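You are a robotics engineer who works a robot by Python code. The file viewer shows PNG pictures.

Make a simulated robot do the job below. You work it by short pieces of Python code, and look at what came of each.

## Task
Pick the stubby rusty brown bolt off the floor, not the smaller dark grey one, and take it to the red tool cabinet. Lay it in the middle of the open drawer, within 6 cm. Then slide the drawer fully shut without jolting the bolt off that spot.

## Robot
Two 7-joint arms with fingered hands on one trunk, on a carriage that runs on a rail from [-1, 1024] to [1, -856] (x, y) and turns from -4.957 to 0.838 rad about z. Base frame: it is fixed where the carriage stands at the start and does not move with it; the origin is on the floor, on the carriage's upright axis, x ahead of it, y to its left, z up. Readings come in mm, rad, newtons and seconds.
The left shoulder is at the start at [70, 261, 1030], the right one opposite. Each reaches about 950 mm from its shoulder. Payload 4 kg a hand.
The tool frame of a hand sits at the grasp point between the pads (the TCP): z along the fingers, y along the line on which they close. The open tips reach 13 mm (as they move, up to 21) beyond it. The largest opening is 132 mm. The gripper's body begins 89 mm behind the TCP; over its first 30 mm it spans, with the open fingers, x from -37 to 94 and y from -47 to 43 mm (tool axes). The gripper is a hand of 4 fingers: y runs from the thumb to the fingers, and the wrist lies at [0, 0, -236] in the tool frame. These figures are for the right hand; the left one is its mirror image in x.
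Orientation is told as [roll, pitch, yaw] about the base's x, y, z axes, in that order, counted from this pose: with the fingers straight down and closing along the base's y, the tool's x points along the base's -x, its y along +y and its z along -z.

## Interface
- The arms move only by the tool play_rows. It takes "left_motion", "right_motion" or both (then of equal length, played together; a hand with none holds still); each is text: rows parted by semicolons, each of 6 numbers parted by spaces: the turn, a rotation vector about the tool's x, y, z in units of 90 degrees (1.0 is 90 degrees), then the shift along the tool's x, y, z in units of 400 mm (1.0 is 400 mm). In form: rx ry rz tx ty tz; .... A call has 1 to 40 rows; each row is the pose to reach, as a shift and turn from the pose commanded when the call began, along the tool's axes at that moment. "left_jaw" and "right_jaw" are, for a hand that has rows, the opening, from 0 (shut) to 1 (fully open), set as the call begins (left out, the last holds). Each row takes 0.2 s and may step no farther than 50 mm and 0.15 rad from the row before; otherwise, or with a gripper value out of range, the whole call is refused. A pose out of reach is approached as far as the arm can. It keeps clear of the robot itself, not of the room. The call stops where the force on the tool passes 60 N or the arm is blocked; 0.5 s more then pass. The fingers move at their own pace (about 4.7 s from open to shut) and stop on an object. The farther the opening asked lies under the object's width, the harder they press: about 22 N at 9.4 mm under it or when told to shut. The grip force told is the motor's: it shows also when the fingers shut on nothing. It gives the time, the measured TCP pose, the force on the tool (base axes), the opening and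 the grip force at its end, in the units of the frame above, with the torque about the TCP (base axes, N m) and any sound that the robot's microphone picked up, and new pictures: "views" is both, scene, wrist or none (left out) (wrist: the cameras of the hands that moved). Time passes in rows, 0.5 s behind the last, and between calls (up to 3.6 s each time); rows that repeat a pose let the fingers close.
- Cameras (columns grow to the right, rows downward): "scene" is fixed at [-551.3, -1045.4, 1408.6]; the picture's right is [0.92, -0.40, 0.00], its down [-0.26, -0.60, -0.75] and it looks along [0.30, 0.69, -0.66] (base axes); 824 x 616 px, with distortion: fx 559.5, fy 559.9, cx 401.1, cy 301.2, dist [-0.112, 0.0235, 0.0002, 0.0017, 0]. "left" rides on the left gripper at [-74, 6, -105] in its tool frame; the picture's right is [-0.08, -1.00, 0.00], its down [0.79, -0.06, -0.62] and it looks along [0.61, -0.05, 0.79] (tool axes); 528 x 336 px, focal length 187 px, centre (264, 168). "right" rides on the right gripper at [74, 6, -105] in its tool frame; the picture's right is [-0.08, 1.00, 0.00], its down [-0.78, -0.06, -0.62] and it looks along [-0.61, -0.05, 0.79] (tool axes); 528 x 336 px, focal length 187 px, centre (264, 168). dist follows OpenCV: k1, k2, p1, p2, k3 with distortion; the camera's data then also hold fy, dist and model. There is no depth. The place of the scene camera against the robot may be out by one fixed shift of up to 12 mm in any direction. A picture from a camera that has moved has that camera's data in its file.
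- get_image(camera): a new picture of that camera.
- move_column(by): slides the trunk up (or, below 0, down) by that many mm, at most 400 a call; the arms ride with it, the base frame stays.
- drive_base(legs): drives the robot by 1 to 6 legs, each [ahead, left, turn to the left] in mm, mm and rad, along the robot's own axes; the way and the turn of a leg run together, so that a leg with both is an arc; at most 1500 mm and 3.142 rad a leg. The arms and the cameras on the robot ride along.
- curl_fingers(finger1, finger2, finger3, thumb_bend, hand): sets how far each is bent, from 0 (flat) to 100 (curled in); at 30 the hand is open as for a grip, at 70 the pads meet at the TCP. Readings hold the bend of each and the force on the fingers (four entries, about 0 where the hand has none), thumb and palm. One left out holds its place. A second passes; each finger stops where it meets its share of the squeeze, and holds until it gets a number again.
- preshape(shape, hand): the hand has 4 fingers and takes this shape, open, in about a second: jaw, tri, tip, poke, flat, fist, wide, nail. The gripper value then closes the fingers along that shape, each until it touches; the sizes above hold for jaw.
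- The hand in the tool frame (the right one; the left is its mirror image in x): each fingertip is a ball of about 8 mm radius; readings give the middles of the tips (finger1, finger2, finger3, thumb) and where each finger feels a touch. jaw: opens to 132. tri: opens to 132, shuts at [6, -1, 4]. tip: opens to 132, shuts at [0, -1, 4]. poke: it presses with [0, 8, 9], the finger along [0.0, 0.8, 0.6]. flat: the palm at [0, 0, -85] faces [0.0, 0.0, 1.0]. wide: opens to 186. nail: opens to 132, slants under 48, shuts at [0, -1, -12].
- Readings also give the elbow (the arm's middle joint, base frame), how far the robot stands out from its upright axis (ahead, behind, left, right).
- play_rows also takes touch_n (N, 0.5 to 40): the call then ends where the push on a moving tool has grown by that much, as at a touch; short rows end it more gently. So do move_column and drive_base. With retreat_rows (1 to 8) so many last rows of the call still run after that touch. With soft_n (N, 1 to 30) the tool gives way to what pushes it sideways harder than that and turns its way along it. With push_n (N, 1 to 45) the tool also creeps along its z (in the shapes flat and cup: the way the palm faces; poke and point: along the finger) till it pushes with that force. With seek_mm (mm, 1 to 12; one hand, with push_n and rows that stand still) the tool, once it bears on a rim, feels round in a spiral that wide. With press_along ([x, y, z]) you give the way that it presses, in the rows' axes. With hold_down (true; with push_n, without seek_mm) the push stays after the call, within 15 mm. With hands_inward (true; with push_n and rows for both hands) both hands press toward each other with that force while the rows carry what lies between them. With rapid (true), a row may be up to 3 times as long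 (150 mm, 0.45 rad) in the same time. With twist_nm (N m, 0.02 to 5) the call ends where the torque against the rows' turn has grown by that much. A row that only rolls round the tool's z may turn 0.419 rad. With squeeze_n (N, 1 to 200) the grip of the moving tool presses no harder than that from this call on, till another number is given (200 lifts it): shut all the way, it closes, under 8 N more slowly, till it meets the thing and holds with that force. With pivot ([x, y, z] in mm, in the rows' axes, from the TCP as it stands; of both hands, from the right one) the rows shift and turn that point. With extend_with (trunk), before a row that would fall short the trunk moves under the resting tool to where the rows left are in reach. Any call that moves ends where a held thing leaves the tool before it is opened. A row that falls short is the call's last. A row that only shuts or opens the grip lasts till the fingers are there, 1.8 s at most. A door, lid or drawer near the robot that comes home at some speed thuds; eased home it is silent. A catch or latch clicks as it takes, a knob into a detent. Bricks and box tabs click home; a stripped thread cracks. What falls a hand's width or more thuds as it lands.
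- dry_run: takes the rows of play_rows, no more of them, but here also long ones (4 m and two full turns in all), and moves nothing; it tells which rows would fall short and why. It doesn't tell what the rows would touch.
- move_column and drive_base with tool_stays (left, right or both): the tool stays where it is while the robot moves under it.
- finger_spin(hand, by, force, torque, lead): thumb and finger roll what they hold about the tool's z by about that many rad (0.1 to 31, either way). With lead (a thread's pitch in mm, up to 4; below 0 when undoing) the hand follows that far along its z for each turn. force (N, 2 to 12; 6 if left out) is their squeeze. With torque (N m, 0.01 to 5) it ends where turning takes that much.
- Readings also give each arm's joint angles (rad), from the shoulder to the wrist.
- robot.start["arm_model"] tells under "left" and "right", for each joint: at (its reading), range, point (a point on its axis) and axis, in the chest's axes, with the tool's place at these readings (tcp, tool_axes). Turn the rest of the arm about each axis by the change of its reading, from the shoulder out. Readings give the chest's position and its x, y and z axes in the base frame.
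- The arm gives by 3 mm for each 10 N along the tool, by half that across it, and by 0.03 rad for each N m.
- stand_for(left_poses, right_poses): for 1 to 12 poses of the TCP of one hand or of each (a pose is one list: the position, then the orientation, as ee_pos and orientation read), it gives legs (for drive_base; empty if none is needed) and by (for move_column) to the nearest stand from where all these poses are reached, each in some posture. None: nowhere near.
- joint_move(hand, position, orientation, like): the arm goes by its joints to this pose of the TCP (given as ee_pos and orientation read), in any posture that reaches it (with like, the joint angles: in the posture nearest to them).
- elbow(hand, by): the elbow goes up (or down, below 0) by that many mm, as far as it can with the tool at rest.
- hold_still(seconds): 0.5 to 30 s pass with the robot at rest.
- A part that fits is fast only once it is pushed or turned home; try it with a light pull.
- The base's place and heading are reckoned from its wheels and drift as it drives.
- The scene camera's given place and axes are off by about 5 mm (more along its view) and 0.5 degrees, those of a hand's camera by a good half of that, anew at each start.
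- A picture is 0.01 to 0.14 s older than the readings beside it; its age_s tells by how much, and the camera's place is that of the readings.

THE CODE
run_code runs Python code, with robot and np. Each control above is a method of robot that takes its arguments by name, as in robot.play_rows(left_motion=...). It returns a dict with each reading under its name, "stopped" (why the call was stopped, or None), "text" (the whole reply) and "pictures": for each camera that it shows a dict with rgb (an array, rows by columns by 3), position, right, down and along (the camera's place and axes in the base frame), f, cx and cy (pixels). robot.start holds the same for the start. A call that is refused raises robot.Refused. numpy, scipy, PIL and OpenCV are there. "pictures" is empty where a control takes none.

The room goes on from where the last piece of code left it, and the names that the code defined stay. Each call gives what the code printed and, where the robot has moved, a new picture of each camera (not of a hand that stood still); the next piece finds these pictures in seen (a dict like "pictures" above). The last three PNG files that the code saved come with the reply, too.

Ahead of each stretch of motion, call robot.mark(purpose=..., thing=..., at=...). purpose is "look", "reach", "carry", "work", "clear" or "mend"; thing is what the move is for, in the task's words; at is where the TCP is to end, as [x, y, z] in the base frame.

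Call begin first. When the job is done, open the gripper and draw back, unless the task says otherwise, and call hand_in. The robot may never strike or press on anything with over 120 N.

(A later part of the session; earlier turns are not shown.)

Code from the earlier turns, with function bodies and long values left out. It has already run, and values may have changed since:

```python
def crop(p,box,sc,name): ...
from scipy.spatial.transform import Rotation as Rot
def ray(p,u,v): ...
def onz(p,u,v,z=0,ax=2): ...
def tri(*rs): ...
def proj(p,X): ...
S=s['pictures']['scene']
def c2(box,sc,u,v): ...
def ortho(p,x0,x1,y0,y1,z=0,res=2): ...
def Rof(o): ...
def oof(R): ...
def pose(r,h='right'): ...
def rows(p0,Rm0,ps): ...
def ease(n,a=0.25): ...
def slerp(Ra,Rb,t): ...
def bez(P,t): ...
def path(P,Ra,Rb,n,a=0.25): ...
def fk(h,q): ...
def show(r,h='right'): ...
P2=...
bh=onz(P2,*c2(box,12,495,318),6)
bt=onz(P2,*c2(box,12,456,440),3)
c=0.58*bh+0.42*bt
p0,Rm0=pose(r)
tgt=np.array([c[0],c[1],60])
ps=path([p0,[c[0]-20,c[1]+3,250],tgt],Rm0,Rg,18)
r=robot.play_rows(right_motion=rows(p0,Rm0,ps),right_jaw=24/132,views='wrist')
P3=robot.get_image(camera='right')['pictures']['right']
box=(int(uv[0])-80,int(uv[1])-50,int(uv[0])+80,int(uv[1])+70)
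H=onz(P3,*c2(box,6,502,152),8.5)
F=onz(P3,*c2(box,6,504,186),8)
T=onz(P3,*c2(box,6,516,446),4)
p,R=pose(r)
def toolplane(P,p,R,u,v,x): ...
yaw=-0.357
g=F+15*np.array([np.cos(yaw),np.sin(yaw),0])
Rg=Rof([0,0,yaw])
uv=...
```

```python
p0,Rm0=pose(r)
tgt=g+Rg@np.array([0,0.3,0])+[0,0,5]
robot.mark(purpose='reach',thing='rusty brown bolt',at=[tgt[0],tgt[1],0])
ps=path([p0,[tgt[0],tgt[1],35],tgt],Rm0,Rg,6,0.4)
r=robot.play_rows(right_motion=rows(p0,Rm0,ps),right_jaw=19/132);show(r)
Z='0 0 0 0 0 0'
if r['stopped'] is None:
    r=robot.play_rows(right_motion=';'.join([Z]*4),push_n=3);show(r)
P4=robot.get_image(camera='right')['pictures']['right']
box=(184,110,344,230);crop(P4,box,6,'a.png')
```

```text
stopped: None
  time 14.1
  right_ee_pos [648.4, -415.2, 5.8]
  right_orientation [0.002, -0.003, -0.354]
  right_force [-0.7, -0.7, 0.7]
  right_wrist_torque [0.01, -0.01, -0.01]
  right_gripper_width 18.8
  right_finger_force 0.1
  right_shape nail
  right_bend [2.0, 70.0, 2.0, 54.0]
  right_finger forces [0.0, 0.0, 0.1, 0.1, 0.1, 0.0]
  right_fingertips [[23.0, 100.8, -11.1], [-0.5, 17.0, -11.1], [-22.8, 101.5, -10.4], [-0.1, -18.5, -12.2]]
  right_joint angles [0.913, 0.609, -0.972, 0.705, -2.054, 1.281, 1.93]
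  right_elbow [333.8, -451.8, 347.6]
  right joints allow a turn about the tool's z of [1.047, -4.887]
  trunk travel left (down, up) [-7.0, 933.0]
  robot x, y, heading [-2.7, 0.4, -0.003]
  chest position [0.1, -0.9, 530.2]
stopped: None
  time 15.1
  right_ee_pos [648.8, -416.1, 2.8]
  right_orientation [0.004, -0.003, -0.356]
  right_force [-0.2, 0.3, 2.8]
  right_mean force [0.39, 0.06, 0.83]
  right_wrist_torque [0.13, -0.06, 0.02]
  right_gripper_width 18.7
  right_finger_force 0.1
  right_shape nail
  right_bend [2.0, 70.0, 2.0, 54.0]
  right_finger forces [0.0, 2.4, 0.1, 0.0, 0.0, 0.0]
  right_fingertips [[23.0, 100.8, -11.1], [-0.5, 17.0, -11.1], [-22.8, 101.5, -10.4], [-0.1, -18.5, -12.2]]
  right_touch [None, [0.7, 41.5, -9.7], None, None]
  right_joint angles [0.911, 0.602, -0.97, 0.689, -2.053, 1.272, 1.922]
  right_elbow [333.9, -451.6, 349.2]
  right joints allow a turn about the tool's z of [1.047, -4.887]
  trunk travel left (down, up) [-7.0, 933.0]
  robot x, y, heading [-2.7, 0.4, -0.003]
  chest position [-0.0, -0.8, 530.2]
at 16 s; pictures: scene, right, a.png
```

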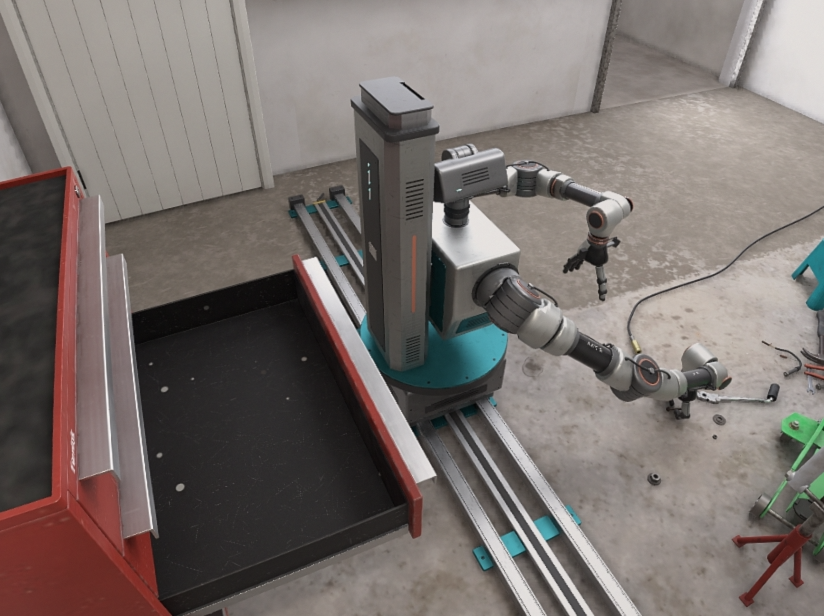

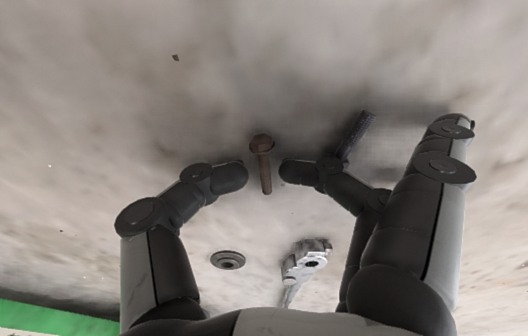

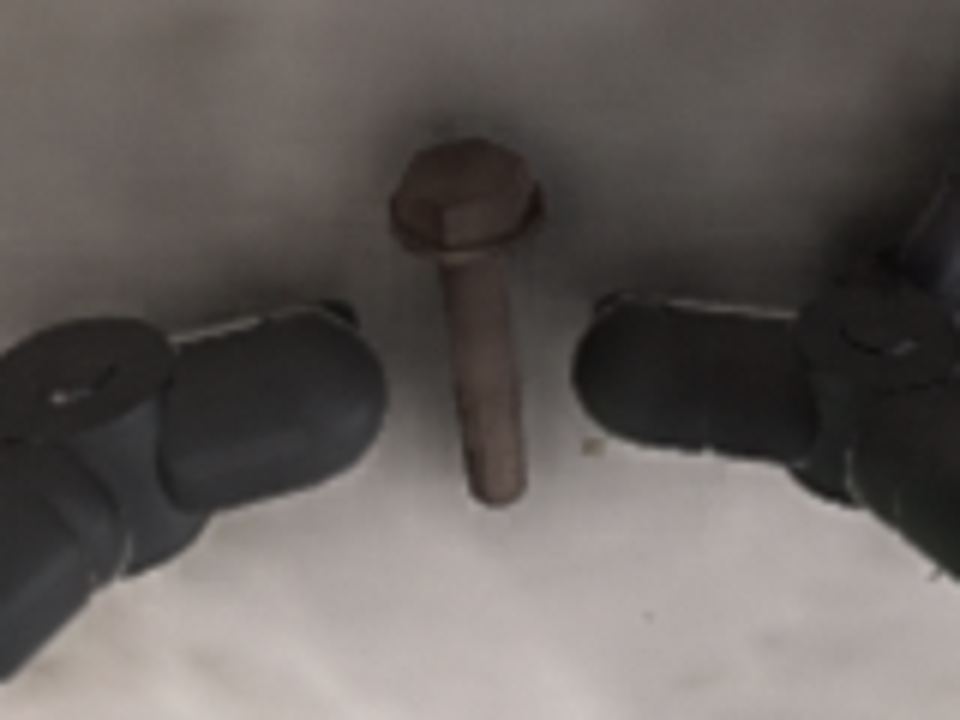

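```python
p,R=pose(r)
for n,uv,z in [('F',c2(box,6,467,208),8),('T',c2(box,6,497,490),4),('gt',(368,113),3.5),('gs',(345,152),6)]:
    X=onz(P4,*uv,z);print(n,X,R.T@(X-p))
print(proj(P4,p+R@np.array([0.7,41.5,-9.7])))
crop(P4,(270,100,390,190),8,'a.png')
crop(P3,(270,70,390,200),7,'b.png')
```

```text
F [ 634.617 -410.685    8.   ] [15.165  0.154 -5.245]
T [ 677.41  -426.631    4.   ] [-30.49    0.105  -1.108]
gt [ 644.311 -346.506    3.5  ] [28.461 63.669 -0.531]
gs [ 664.306 -363.987    6.   ] [ 3.619 54.263 -2.994]
[327.482 162.868]
at 16 s; pictures: a.png, b.png
```

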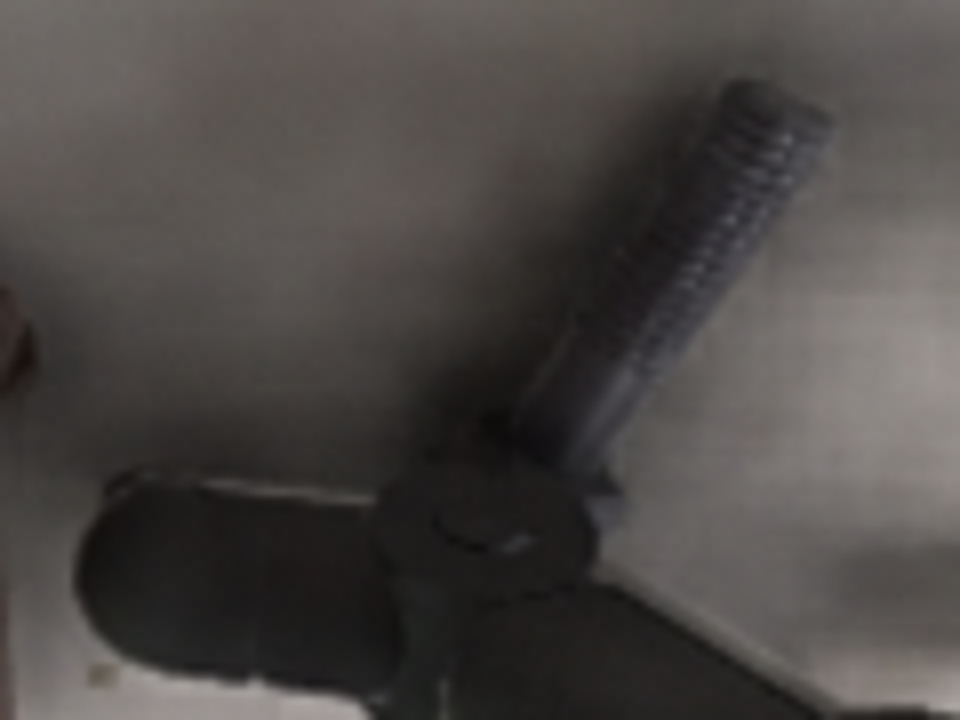

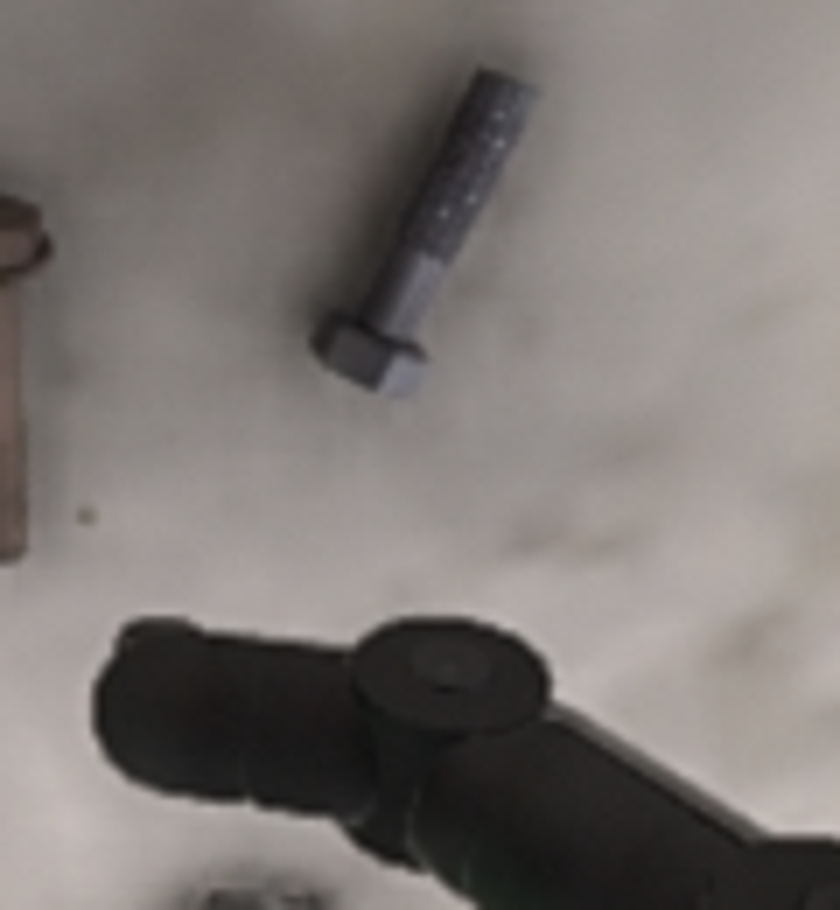

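```python
p0,Rm0=pose(r)
Rg2=Rof([0.04,0,-0.356+0.12])
t1=p0+Rm0@np.array([3.5,-3.5,0])
robot.mark(purpose='mend',thing='rusty brown bolt',at=[t1[0],t1[1],-2])
ps=[((p0+t1)/2+[0,0,2],slerp(Rm0,Rg2,.5)),(t1+[0,0,0.5],Rg2)]
r=robot.play_rows(right_motion=rows(p0,Rm0,ps));show(r)
r=robot.play_rows(right_motion=';'.join([Z]*5),push_n=3);show(r)
P4=robot.get_image(camera='right')['pictures']['right']
box=(204,100,384,220);crop(P4,box,5.5,'a.png')
```

```text
stopped: None
  time 16.7
  right_ee_pos [644.3, -416.4, 3.8]
  right_orientation [0.038, -0.005, -0.237]
  right_force [0.4, -0.1, -1.0]
  right_wrist_torque [0.01, -0.03, 0.0]
  right_gripper_width 19.4
  right_finger_force 0.0
  right_shape nail
  right_bend [2.0, 70.0, 2.0, 54.0]
  right_finger forces [0.0, 0.0, 0.1, 0.0, 0.1, 0.1]
  right_fingertips [[23.0, 100.8, -11.1], [-1.0, 18.4, -11.2], [-22.8, 101.5, -10.4], [-0.1, -18.5, -12.2]]
  right_joint angles [0.894, 0.625, -0.962, 0.709, -2.014, 1.265, 1.784]
  right_elbow [329.5, -458.9, 347.0]
  right joints allow a turn about the tool's z of [1.222, -4.712]
  trunk travel left (down, up) [-7.0, 933.0]
  robot x, y, heading [-2.7, 0.4, -0.003]
  chest position [0.1, -0.9, 530.2]
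stopped: None
  time 18.1
  right_ee_pos [645.0, -417.3, -2.6]
  right_orientation [0.034, -0.004, -0.238]
  right_force [-0.1, -0.9, 2.0]
  right_mean force [0.0, -0.19, -0.06]
  right_wrist_torque [-0.01, 0.03, -0.03]
  right_gripper_width 19.2
  right_finger_force 0.0
  right_shape nail
  right_bend [2.0, 70.0, 2.0, 54.0]
  right_finger forces [0.0, 0.0, 0.0, 0.0, 1.8, 0.1]
  right_fingertips [[23.0, 100.8, -11.1], [0.1, 16.4, -10.6], [-22.8, 101.5, -10.4], [-0.1, -18.5, -12.2]]
  right_touch [None, None, None, [-0.1, -20.4, -3.0]]
  right_joint angles [0.894, 0.614, -0.962, 0.688, -2.018, 1.257, 1.778]
  right_elbow [328.3, -456.0, 343.7]
  right joints allow a turn about the tool's z of [1.222, -4.712]
  trunk travel left (down, up) [-7.0, 933.0]
  robot x, y, heading [-2.7, 0.4, -0.003]
  chest position [-0.0, -0.8, 530.2]
at 18 s; pictures: scene, right, a.png
```

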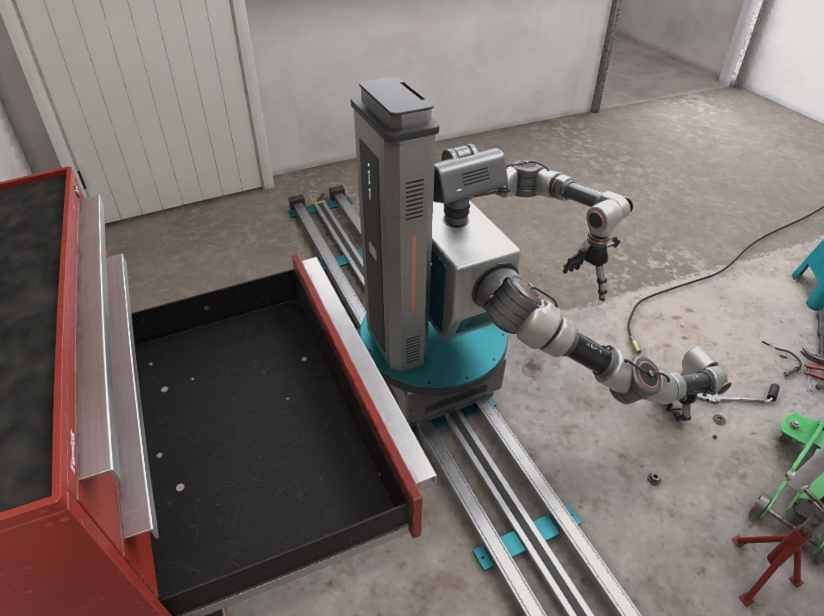

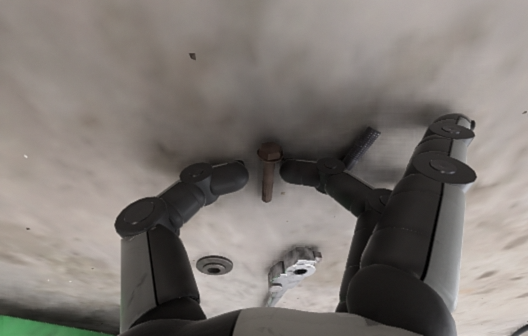

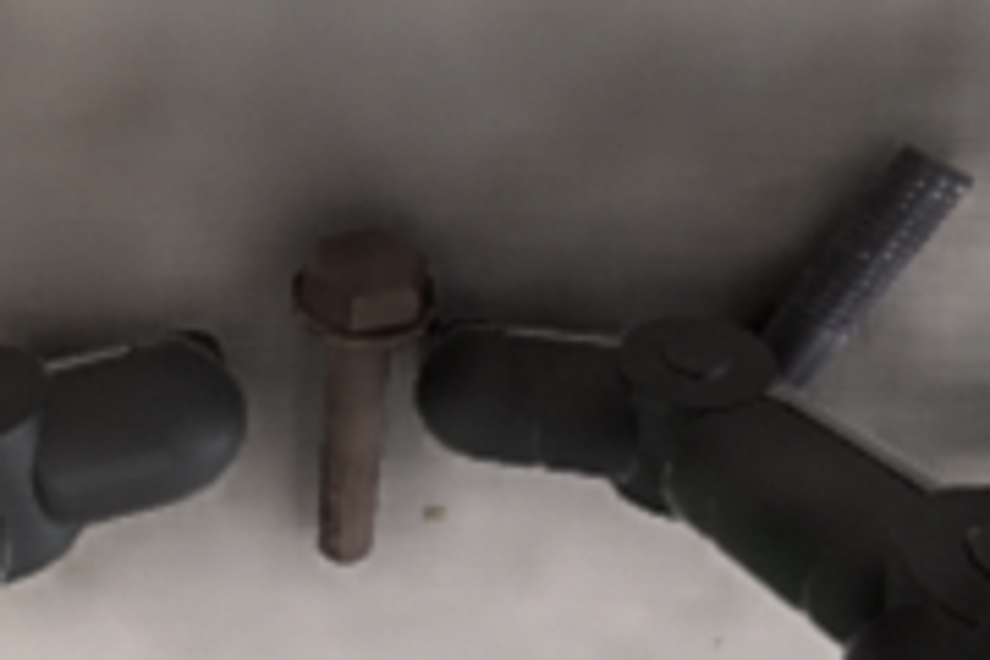

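```python
print('grey',onz(P4,*c2(box,5.5,938,166),3.5),onz(P4,*c2(box,5.5,790,355),6))
robot.mark(purpose='reach',thing='rusty brown bolt',at=r['right_ee_pos'])
r=robot.play_rows(right_motion=';'.join([Z]*7),right_jaw=0,squeeze_n=5,push_n=3);show(r)
P5=robot.get_image(camera='right')['pictures']['right'];crop(P5,box,5.5,'a.png')
if 3<r['right_gripper_width']<12 and r['right_finger_force']>2.5:
    p0,Rm0=pose(r)
    robot.mark(purpose='carry',thing='rusty brown bolt',at=(p0+[0,0,48]).tolist())
    r=robot.play_rows(right_motion=rows(p0,Rm0,[(p0+[0,0,8*i],Rm0) for i in range(1,7)]));show(r)
    P6=robot.get_image(camera='right')['pictures']['right'];crop(P6,(204,80,384,220),5.5,'b.png')
```

```text
grey [ 641.944 -346.354    3.5  ] [ 660.778 -363.745    6.   ]
stopped: None
  time 20.6
  right_ee_pos [646.6, -415.0, -1.1]
  right_orientation [0.05, -0.002, -0.237]
  right_force [-0.1, 2.9, 4.3]
  right_mean force [0.21, 1.35, 3.21]
  right_wrist_torque [0.43, -0.11, 0.06]
  right_gripper_width 2.1
  right_finger_force 4.4
  right_shape nail
  right_bend [14.0, 75.0, 14.0, 89.0]
  right_finger forces [2.3, 4.0, 2.1, 0.0, 3.7, 0.0]
  right_fingertips [[22.4, 90.6, -3.0], [-0.3, 6.1, -11.5], [-22.9, 90.1, -2.8], [-0.3, -12.7, -12.8]]
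  right_touch [[22.7, 90.4, 2.9], [0.1, 1.6, -10.1], [-23.0, 89.9, 3.5], [-0.2, -5.5, -9.8]]
  right_joint angles [0.89, 0.616, -0.955, 0.686, -2.005, 1.253, 1.766]
  right_elbow [326.5, -456.6, 341.4]
  right joints allow a turn about the tool's z of [1.222, -4.712]
  trunk travel left (down, up) [-7.0, 933.0]
  robot x, y, heading [-2.7, 0.4, -0.003]
  chest position [-0.1, -0.8, 530.2]
at 21 s; pictures: scene, right, a.png
```

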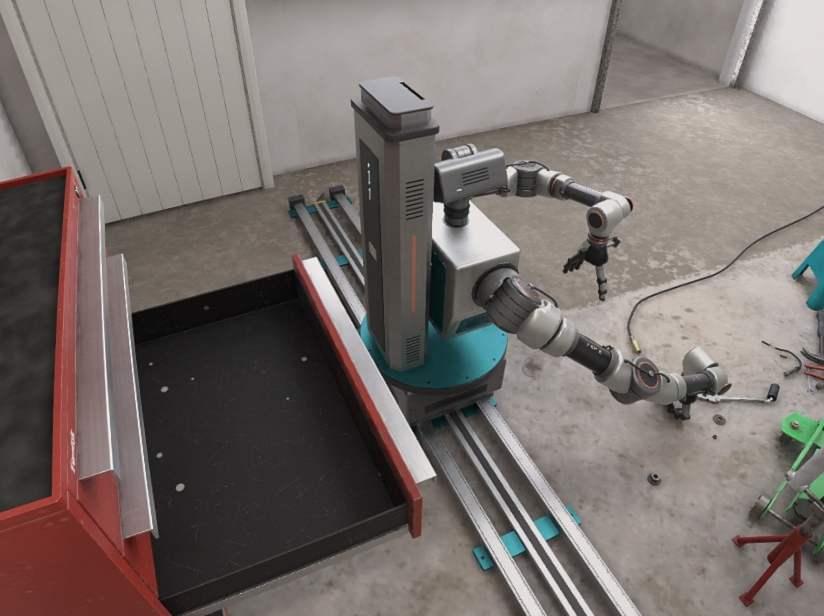

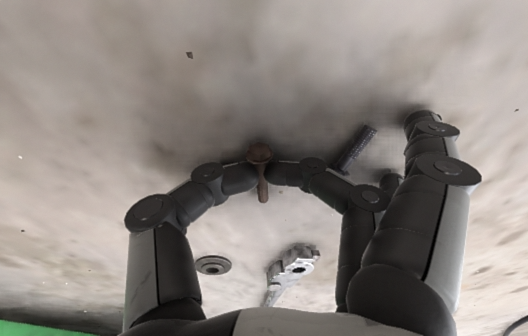

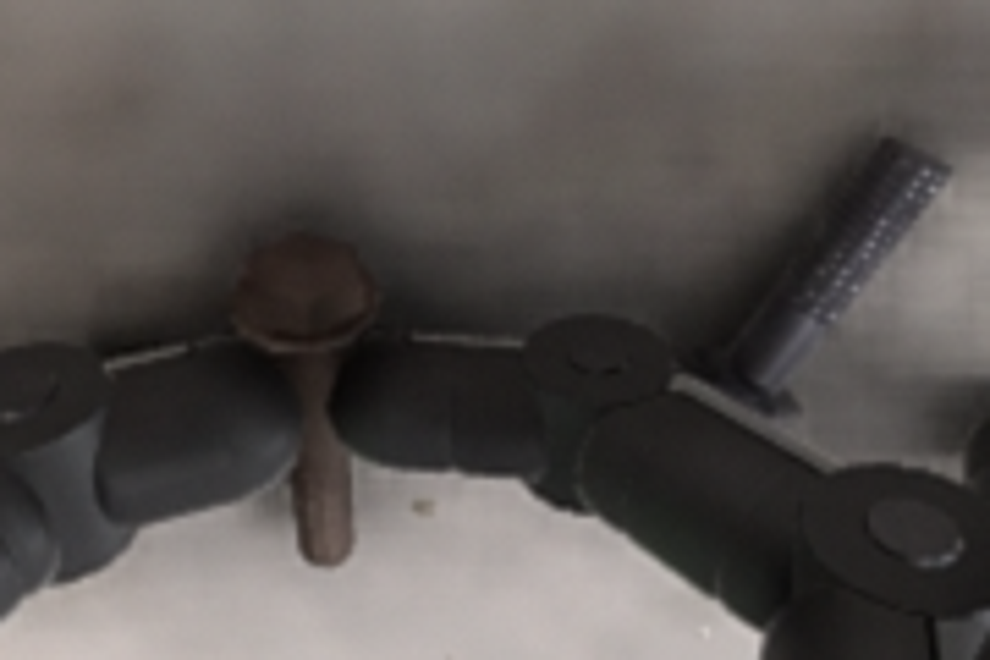

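```python
p0,Rm0=pose(r)
robot.mark(purpose='carry',thing='rusty brown bolt',at=(p0+[0,0,48]).tolist())
r=robot.play_rows(right_motion=rows(p0,Rm0,[(p0+[0,0,8*i],Rm0) for i in range(1,7)]));show(r)
P6=robot.get_image(camera='right')['pictures']['right'];crop(P6,(204,80,384,220),5.5,'b.png')
```

```text
stopped: None
  time 22.3
  right_ee_pos [644.7, -414.8, 43.7]
  right_orientation [0.035, 0.005, -0.237]
  right_force [-0.8, -0.2, 1.0]
  right_wrist_torque [-0.03, -0.01, 0.02]
  right_gripper_width 2.1
  right_finger_force 5.1
  right_shape nail
  right_bend [21.0, 75.0, 21.0, 89.0]
  right_finger forces [0.0, 3.9, 0.0, 0.0, 3.7, 0.1]
  right_fingertips [[22.5, 83.3, 1.8], [-0.3, 6.1, -11.5], [-23.7, 83.5, 2.1], [-0.3, -12.7, -12.8]]
  right_touch [None, [-0.1, 0.6, -10.0], None, [-0.1, -4.5, -10.1]]
  right_joint angles [0.929, 0.681, -0.969, 0.827, -2.002, 1.354, 1.848]
  right_elbow [325.0, -473.7, 363.9]
  right joints allow a turn about the tool's z of [1.222, -4.887]
  trunk travel left (down, up) [-7.0, 933.0]
  robot x, y, heading [-2.7, 0.4, -0.003]
  chest position [0.1, -0.9, 530.2]
at 22 s; pictures: scene, right, b.png
```

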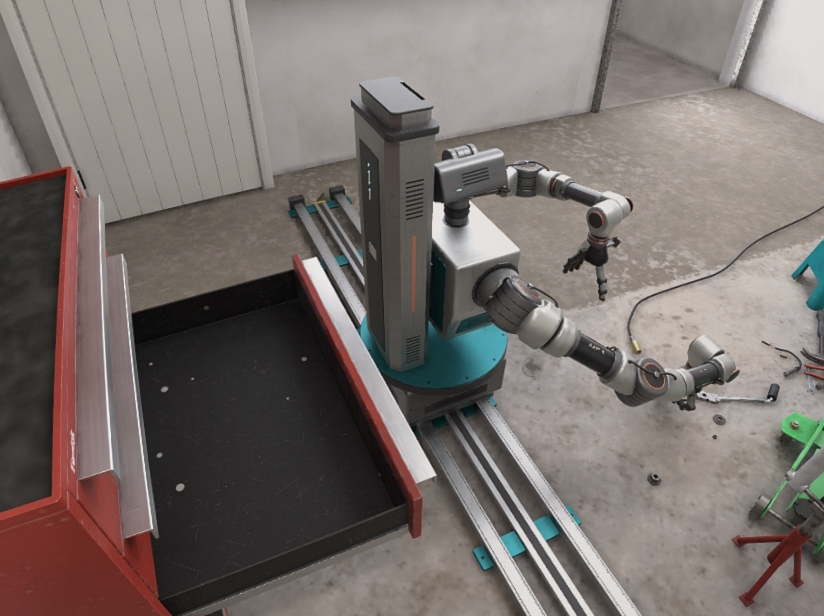

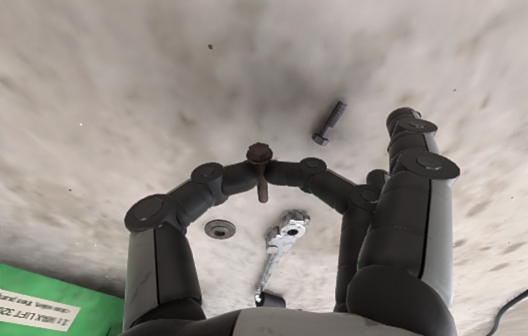

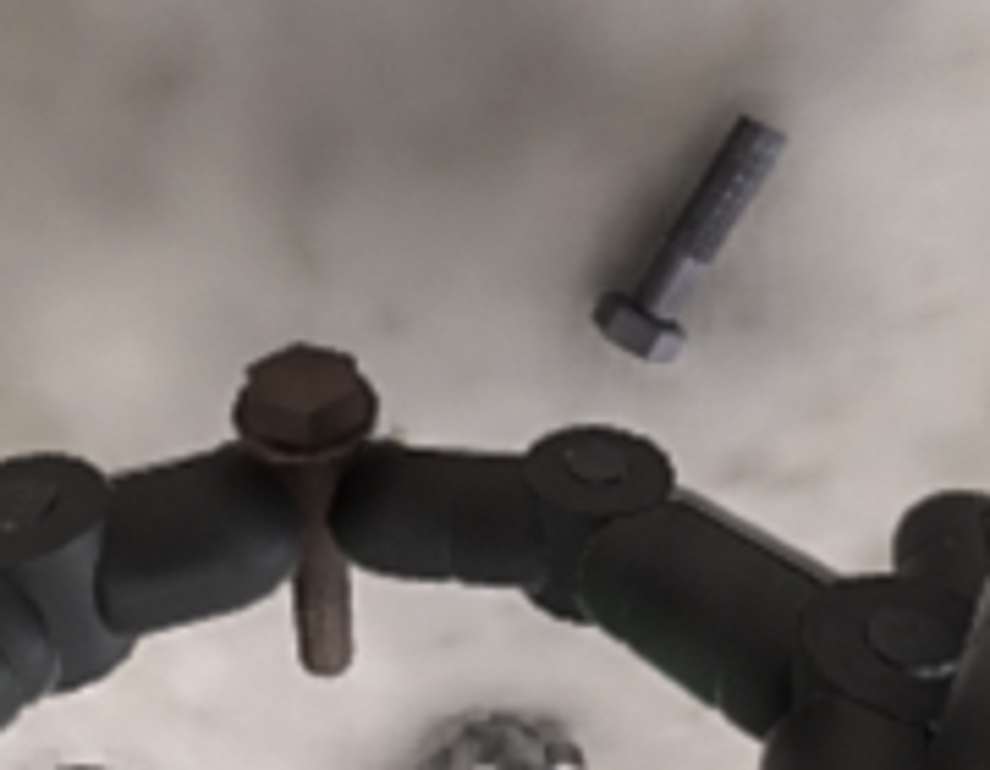

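```python
print('grey',onz(P6,*c2((204,80),5.5,765,128),3.5),onz(P6,*c2((204,80),5.5,640,325),6))
def Rz(a): return Rot.from_euler('z',a).as_matrix()
def Ry(a): return Rot.from_euler('y',a).as_matrix()
p0,Rm0=pose(r)
Rp=Rof([0.17,0,-np.pi])
for hd,tilt in [(-1.5,0.7),(-1.5,0.9),(-1.35,0.9)]:
    Rpush=Ry(tilt)@Rof([0,0,-np.pi])
    seq=[([-495,-360,790],Rp),([-570,-325,520],Rp),([-500,-325,720],Rp),([-270,-325,700],Rpush),([-260,-325,610],Rpush),([-480,-325,610],Rpush),([-700,-325,610],Rpush)]
    ps=[(Rz(-hd)@np.array(p,float)-[0,0,620],Rz(-hd)@R) for p,R in seq]
    d=robot.dry_run(right_motion=rows(p0,Rm0,ps));print(hd,tilt,Rpush[:,2],ps[0][0],d['text'])
print(d.keys())
```

```text
grey [ 641.165 -347.88     3.5  ] [ 665.86  -369.848    6.   ]
-1.5 0.7 [-0.644  0.    -0.765] [ 324.083 -519.225  170.   ] right hand would fall short: row 4, 5, 6, 7 (row 4: joint 5, 7 at its end (1 is at the shoulder); short by 146.0 mm and 0.489 rad; another posture of the arm reaches the last pose; with extend_with the robot looks for a place from which the rows are in reach)
right fingertips at the last pose, as now bent (base frame): [[359.0, -712.0, -26.0], [282.0, -715.0, -1.0], [356.0, -747.0, 4.0], [262.0, -713.0, 0.0]]
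-1.5 0.9 [-0.783  0.    -0.622] [ 324.083 -519.225  170.   ] right hand would fall short: row 4, 5, 6, 7 (row 4: joint 5, 7 at its end (1 is at the shoulder); short by 159.0 mm and 0.681 rad; another posture of the arm reaches the last pose; with extend_with the robot looks for a place from which the rows are in reach)
right fingertips at the last pose, as now bent (base frame): [[358.0, -715.0, -29.0], [282.0, -714.0, -3.0], [356.0, -744.0, 7.0], [262.0, -711.0, -2.0]]
-1.35 0.9 [-0.783  0.    -0.622] [ 242.852 -561.825  170.   ] right hand would fall short: row 4, 5, 6, 7 (row 4: joint 5, 7 at its end (1 is at the shoulder); short by 149.0 mm and 0.646 rad; another posture of the arm reaches the last pose; with extend_with the robot looks for a place from which the rows are in reach)
right fingertips at the last pose, as now bent (base frame): [[248.0, -761.0, -29.0], [172.0, -748.0, -3.0], [241.0, -789.0, 7.0], [153.0, -742.0, -2.0]]
dict_keys(['stopped', 'text', 'right hand would fall short', 'right fingertips at the last pose, as now bent (base frame)', 'pictures'])
at 22 s; pictures: scene
```

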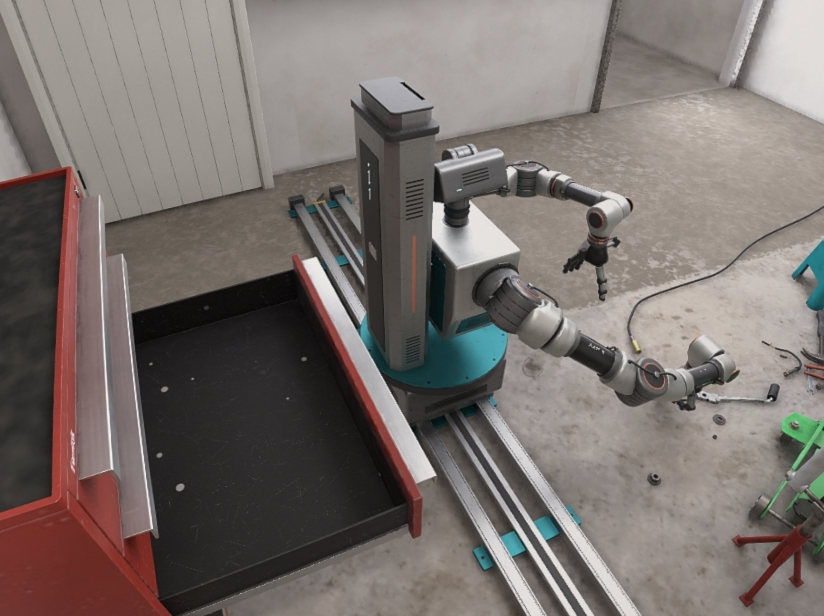

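```python
import re,time
def test(hd,y0,tilt,yw,up=620,yp=-325,pyaw=-np.pi):
    Rp=Rof([0.17,0,pyaw]);Rpush=Ry(tilt)@Rof([0,0,yw])
    seq=[([-495,-360,790],Rp),([-570,-325,520],Rp),([-500,-325,720],Rp),([-270,yp,700],Rpush),([-270,yp,610],Rpush),([-480,yp,610],Rpush),([-700,yp,610],Rpush)]
    ps=[(Rz(-hd)@(np.array(p,float)-[0,y0,0])-[0,0,up],Rz(-hd)@R) for p,R in seq]
    d=robot.dry_run(right_motion=rows(p0,Rm0,ps));return d['text'].split('\n')[0][:150]
t0=time.time()
for hd,y0 in [(-1.5,0),(-1.8,0),(-1.6,150),(-3.14,-650),(-2.8,-600)]:
    for tilt,yw in [(0.5,-np.pi),(0.5,-np.pi/2),(0.8,-np.pi),(0.8,-np.pi/2),(1.1,-np.pi/2)]:
        print(hd,y0,tilt,round(yw,2),test(hd,y0,tilt,yw))
print(time.time()-t0)
```

```text
-1.5 0 0.5 -3.14 right hand would fall short: row 4, 5, 6, 7 (row 4: joint 5, 6, 7 at its end (1 is at the shoulder); short by 129.0 mm and 0.314 rad; another posture 
-1.5 0 0.5 -1.57 every row is in reach
-1.5 0 0.8 -3.14 right hand would fall short: row 4, 5, 6, 7 (row 4: joint 5, 7 at its end (1 is at the shoulder); short by 153.0 mm and 0.576 rad; another posture of 
-1.5 0 0.8 -1.57 right hand would fall short: row 4, 5 (row 4: joint 6, 7 at its end (1 is at the shoulder); short by 98.0 mm and 0.768 rad; another posture of the arm
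-1.5 0 1.1 -1.57 right hand would fall short: row 4, 5, 6 (row 4: joint 6, 7 at its end (1 is at the shoulder); short by 140.0 mm and 1.204 rad; another posture of the
-1.8 0 0.5 -3.14 right hand would fall short: row 4, 5, 6, 7 (row 4: joint 5, 6, 7 at its end (1 is at the shoulder); short by 149.0 mm and 0.367 rad; another posture 
-1.8 0 0.5 -1.57 every row is in reach
-1.8 0 0.8 -3.14 right hand would fall short: row 4, 5, 6, 7 (row 4: joint 5, 7 at its end (1 is at the shoulder); short by 167.0 mm and 0.628 rad; another posture of 
-1.8 0 0.8 -1.57 right hand would fall short: row 4, 5, 6 (row 4: joint 6, 7 at its end (1 is at the shoulder); short by 81.0 mm and 0.628 rad; another posture of the 
-1.8 0 1.1 -1.57 right hand would fall short: row 4, 5, 6 (row 4: joint 6, 7 at its end (1 is at the shoulder); short by 148.0 mm and 1.239 rad; another posture of the
-1.6 150 0.5 -3.14 right hand would fall short: row 4, 5, 6, 7 (row 4: joint 5, 7 at its end (1 is at the shoulder); short by 157.0 mm and 0.401 rad; another posture of 
-1.6 150 0.5 -1.57 right hand would fall short: row 4, 5 (row 4: the arm would meet the other arm; short by 45.0 mm and 0.332 rad; another posture of the arm reaches the
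-1.6 150 0.8 -3.14 right hand would fall short: row 4, 5, 6, 7 (row 4: joint 5, 7 at its end (1 is at the shoulder); short by 173.0 mm and 0.663 rad; another posture of 
-1.6 150 0.8 -1.57 right hand would fall short: row 4 (row 4: the arm would meet the other arm; short by 4.0 mm and 0.017 rad; another posture of the arm reaches the las
-1.6 150 1.1 -1.57 right hand would fall short: row 4 (row 4: the arm would meet the other arm; short by 13.0 mm and 0.105 rad; another posture of the arm reaches the la
-3.14 -650 0.5 -3.14 every row is in reach
-3.14 -650 0.5 -1.57 every row is in reach
-3.14 -650 0.8 -3.14 every row is in reach
-3.14 -650 0.8 -1.57 right hand would fall short: row 4, 5, 6, 7 (row 4: joint 5 at its end (1 is at the shoulder); short by 77.0 mm and 0.593 rad; another posture of the 
-3.14 -650 1.1 -1.57 right hand would fall short: row 4, 5, 6, 7 (row 4: joint 3, 5 at its end (1 is at the shoulder); short by 101.0 mm and 0.855 rad; another posture of 
-2.8 -600 0.5 -3.14 right hand would fall short: row 4 (row 4: joint 4 at its end (1 is at the shoulder); short by 67.0 mm and 0.157 rad; another posture of the arm reach
-2.8 -600 0.5 -1.57 right hand would fall short: row 4, 5, 6 (row 4: joint 4 at its end (1 is at the shoulder); short by 86.0 mm and 0.628 rad; another posture of the arm
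-2.8 -600 0.8 -3.14 right hand would fall short: row 4, 5 (row 4: the arm would meet the robot's body; short by 27.0 mm and 0.087 rad; another posture of the arm reaches 
-2.8 -600 0.8 -1.57 right hand would fall short: row 4, 5, 6, 7 (row 4: joint 4 at its end (1 is at the shoulder); short by 109.0 mm and 0.855 rad; another posture of the
-2.8 -600 1.1 -1.57 right hand would fall short: row 4, 5, 6, 7 (row 4: joint 4, 5 at its end (1 is at the shoulder); short by 124.0 mm and 1.047 rad; another posture of 
15.43818998336792
at 22 s; pictures: scene
```

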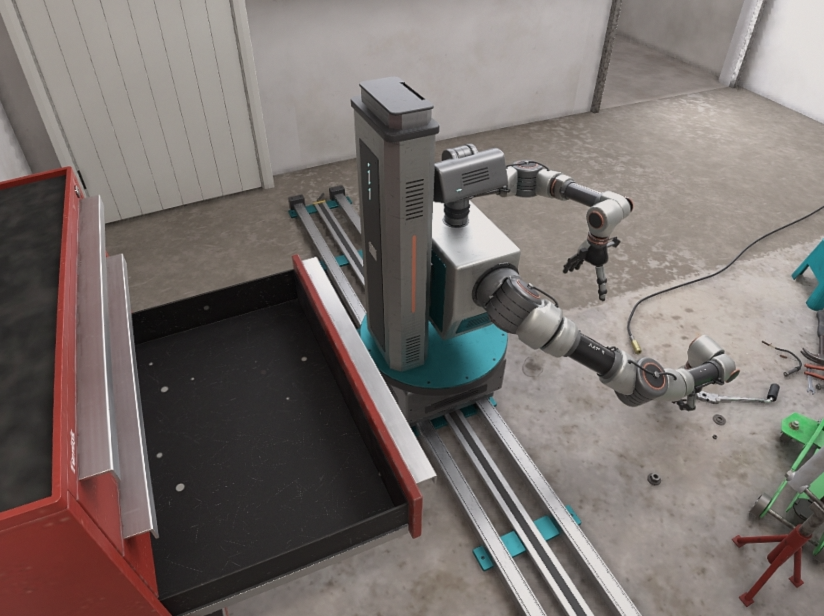

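```python
p0,Rm0=pose(r)
robot.mark(purpose='carry',thing='rusty brown bolt',at=[-495,-360,790])
Rc=Rz(1.5)@Rof([0.17,0,-3.08]);tc=np.array([324,-519,170.])
ps=path([p0,p0+[-60,-15,110],tc],Rm0,Rc,16)
r=robot.play_rows(right_motion=rows(p0,Rm0,ps));show(r)
if r['stopped'] is None and r['right_finger forces'][1]>2:
    r=robot.move_column(by=400);print(r['stopped'],r['right_finger forces'])
    if r['stopped'] is None:
        r=robot.move_column(by=220);show(r);print(r['left_ee_pos'],r['left_elbow'],r['stands out'])
```

```text
stopped: None
  time 26.7
  right_ee_pos [323.3, -519.8, 170.3]
  right_orientation [0.175, 0.005, -1.577]
  right_force [-1.1, -1.3, 0.0]
  right_wrist_torque [0.03, 0.03, -0.02]
  right_gripper_width 2.1
  right_finger_force 5.5
  right_shape nail
  right_bend [21.0, 75.0, 21.0, 89.0]
  right_finger forces [0.0, 3.9, 0.0, 0.1, 3.7, 0.0]
  right_fingertips [[22.5, 83.3, 1.8], [-0.3, 6.1, -11.5], [-23.7, 83.5, 2.1], [-0.3, -12.7, -12.8]]
  right_touch [None, [0.1, 1.5, -10.5], None, [-0.3, -5.1, -10.7]]
  right_joint angles [-0.422, 0.681, 0.764, 2.11, -2.213, 1.869, 3.004]
  right_elbow [-22.2, -510.6, 268.0]
  right joints allow a turn about the tool's z of [0.0, -6.283]
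  trunk travel left (down, up) [-7.0, 933.0]
  robot x, y, heading [-2.7, 0.4, -0.003]
  chest position [-0.4, -0.6, 530.6]
None [0.1, 3.9, 0.1, 0.0, 3.6, 0.0]
stopped: None
  time 34.8
  right_ee_pos [323.8, -518.5, 788.5]
  right_orientation [0.17, 0.0, -1.576]
  right_force [-0.4, -0.4, 0.0]
  right_wrist_torque [0.01, -0.01, 0.01]
  right_gripper_width 1.1
  right_finger_force 5.3
  right_shape nail
  right_bend [22.0, 74.0, 21.0, 90.0]
  right_finger forces [0.1, 3.7, 0.1, 0.0, 3.7, 0.0]
  right_fingertips [[22.7, 81.9, 2.3], [0.2, 7.6, -10.2], [-23.7, 83.5, 2.1], [0.1, -11.3, -12.6]]
  right_touch [None, [-0.1, 2.6, -9.1], None, [-0.1, -5.2, -10.5]]
  right_joint angles [-0.422, 0.679, 0.761, 2.108, -2.217, 1.866, 3.002]
  right_elbow [-22.9, -508.9, 887.6]
  trunk travel left (down, up) [-627.0, 313.0]
  robot x, y, heading [-2.7, 0.4, -0.003]
  chest position [-1.9, 0.6, 1150.6]
[478.4, -77.3, 948.4] [444.9, 250.8, 1143.9] [584.0, 218.0, 1234.0, 1066.0]
at 35 s; pictures: scene, right, left
```

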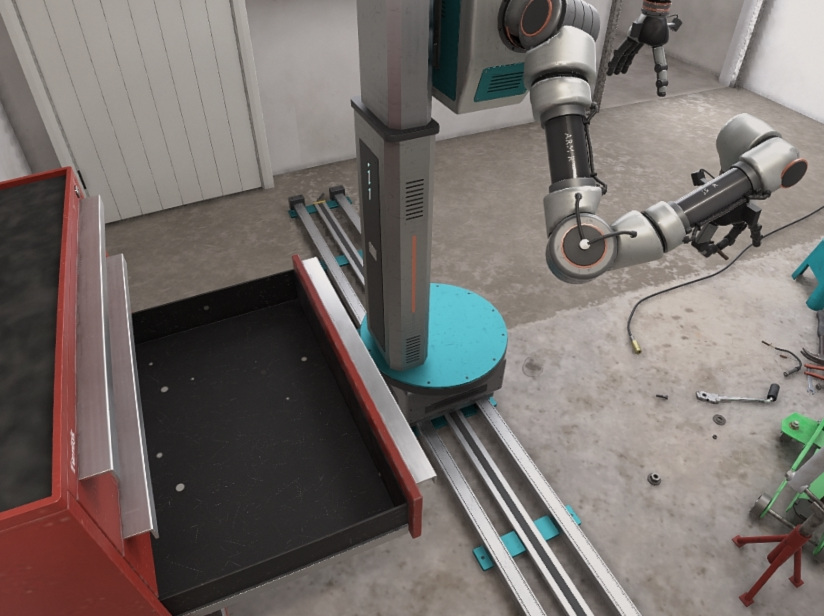

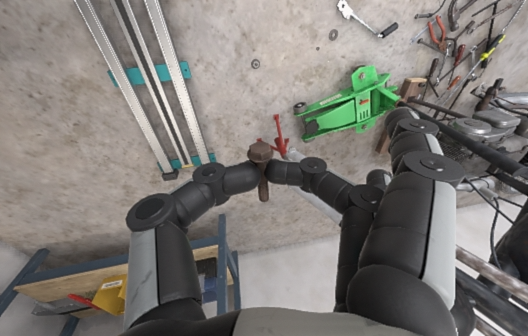

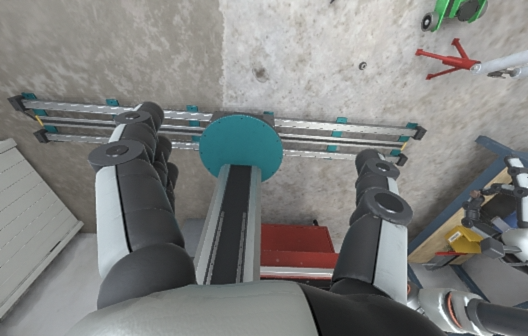

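```python
L1=seen['left'];S1=seen['scene'];R1=seen['right'];r1=r
crop(L1,(250,215,350,300),9,'a.png')
o,d1=ray(S,316,257.5);_,d2=ray(S,435.5,476);n=np.cross(d1,d2)
zs=[]
for v in (266,269,272,275,278):
    ol,dl=ray(L1,295,v);X=ol+dl*((o-ol)@n)/(dl@n);print(v,X);zs.append(X[2])
p,R=pose(r);uv=proj(S1,p+R@np.array([-10,-2,-8]));print(uv)
crop(S1,(670,200,770,275),9,'b.png')
```

```text
266 [-320.35  -282.948  651.894]
269 [-323.975 -282.074  663.616]
272 [-327.54  -281.215  675.147]
275 [-331.048 -280.37   686.493]
278 [-334.5   -279.538  697.658]
[714.259 258.476]
at 35 s; pictures: a.png, b.png
```

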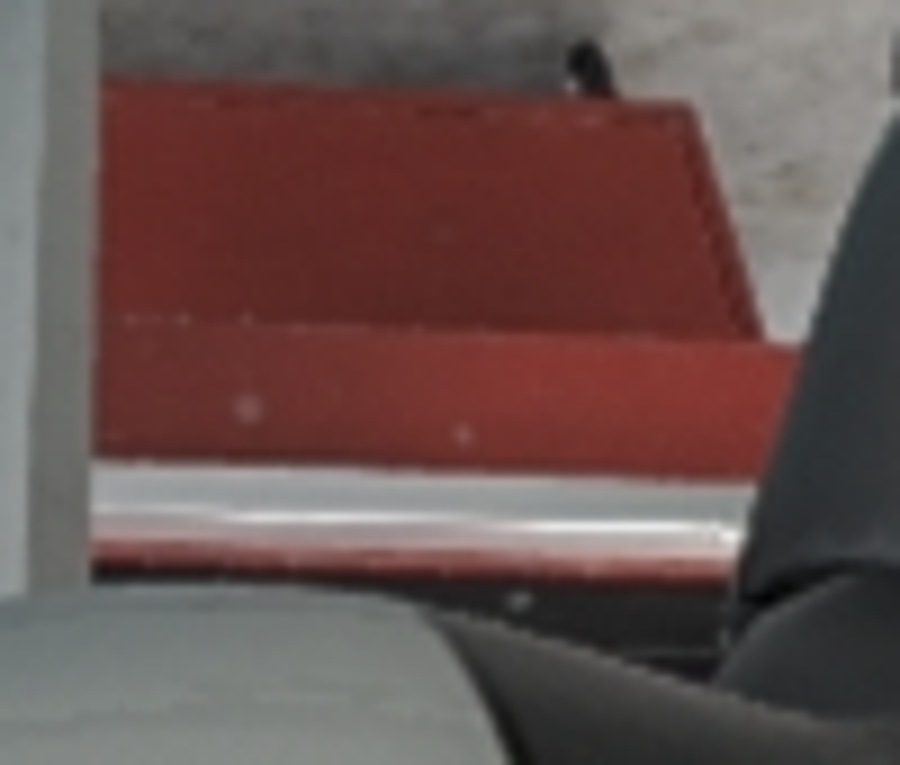

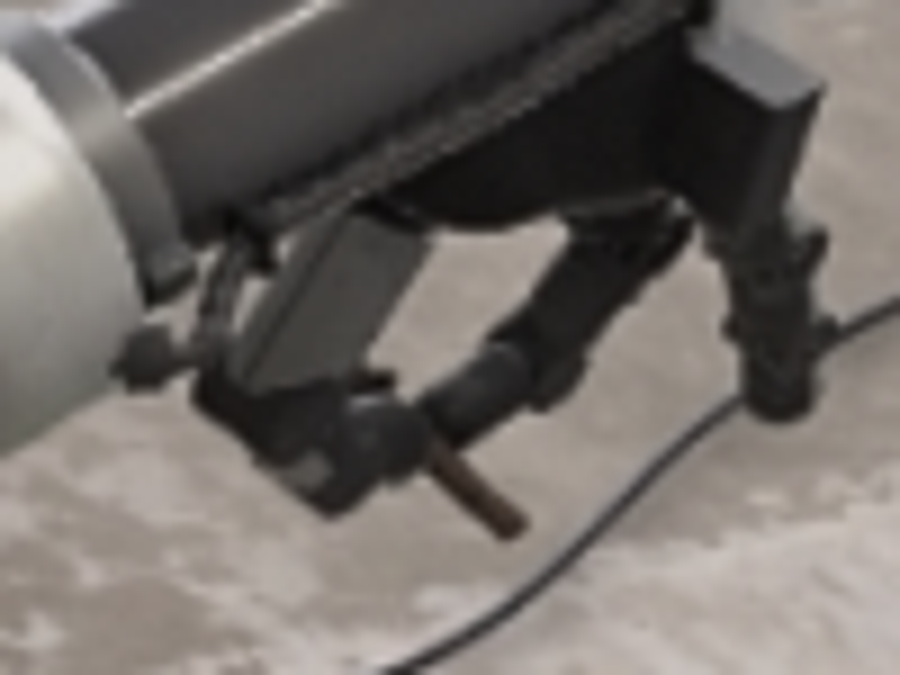

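```python
robot.mark(purpose='carry',thing='rusty brown bolt',at=[-495,-360,790])
r=robot.drive_base(legs=[[0,0,-1.5]]);show(r);print(r['left_ee_pos'],r['left_elbow'],r['chest axes'])
R2=robot.get_image(camera='right')['pictures']['right'];L2=robot.get_image(camera='left')['pictures']['left'];S2=robot.get_image(camera='scene')['pictures']['scene'];r2=r
crop(R2,(0,0,528,336),2.5,'a.png');crop(L2,(0,0,528,336),2.5,'b.png')
```

```text
stopped: None
  time 38.7
  right_ee_pos [-496.7, -357.0, 790.2]
  right_orientation [0.169, -0.002, -3.091]
  right_force [0.2, 0.3, 0.7]
  right_wrist_torque [0.01, -0.01, -0.03]
  right_gripper_width 1.4
  right_finger_force 5.3
  right_shape nail
  right_bend [22.0, 75.0, 21.0, 90.0]
  right_finger forces [0.0, 4.0, 0.0, 0.0, 4.2, 0.1]
  right_fingertips [[22.7, 81.9, 2.3], [0.4, 6.9, -11.5], [-23.7, 83.5, 2.1], [0.1, -11.3, -12.6]]
  right_touch [None, [0.1, 1.4, -10.0], None, [0.2, -5.1, -10.0]]
  right_joint angles [-0.419, 0.682, 0.761, 2.112, -2.22, 1.873, 3.012]
  right_elbow [-513.4, -13.0, 888.9]
  trunk travel left (down, up) [-627.0, 313.0]
  robot x, y, heading [4.1, 0.4, -1.503]
  chest position [-0.2, -0.2, 1149.6]
[-46.1, -482.5, 949.0] [280.2, -428.3, 1143.2] [[0.0655, -0.9979, 0.0001], [0.9979, 0.0655, 0.0003], [-0.0003, 0.0001, 1.0]]
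at 39 s; pictures: scene, right, left, a.png, b.png
```

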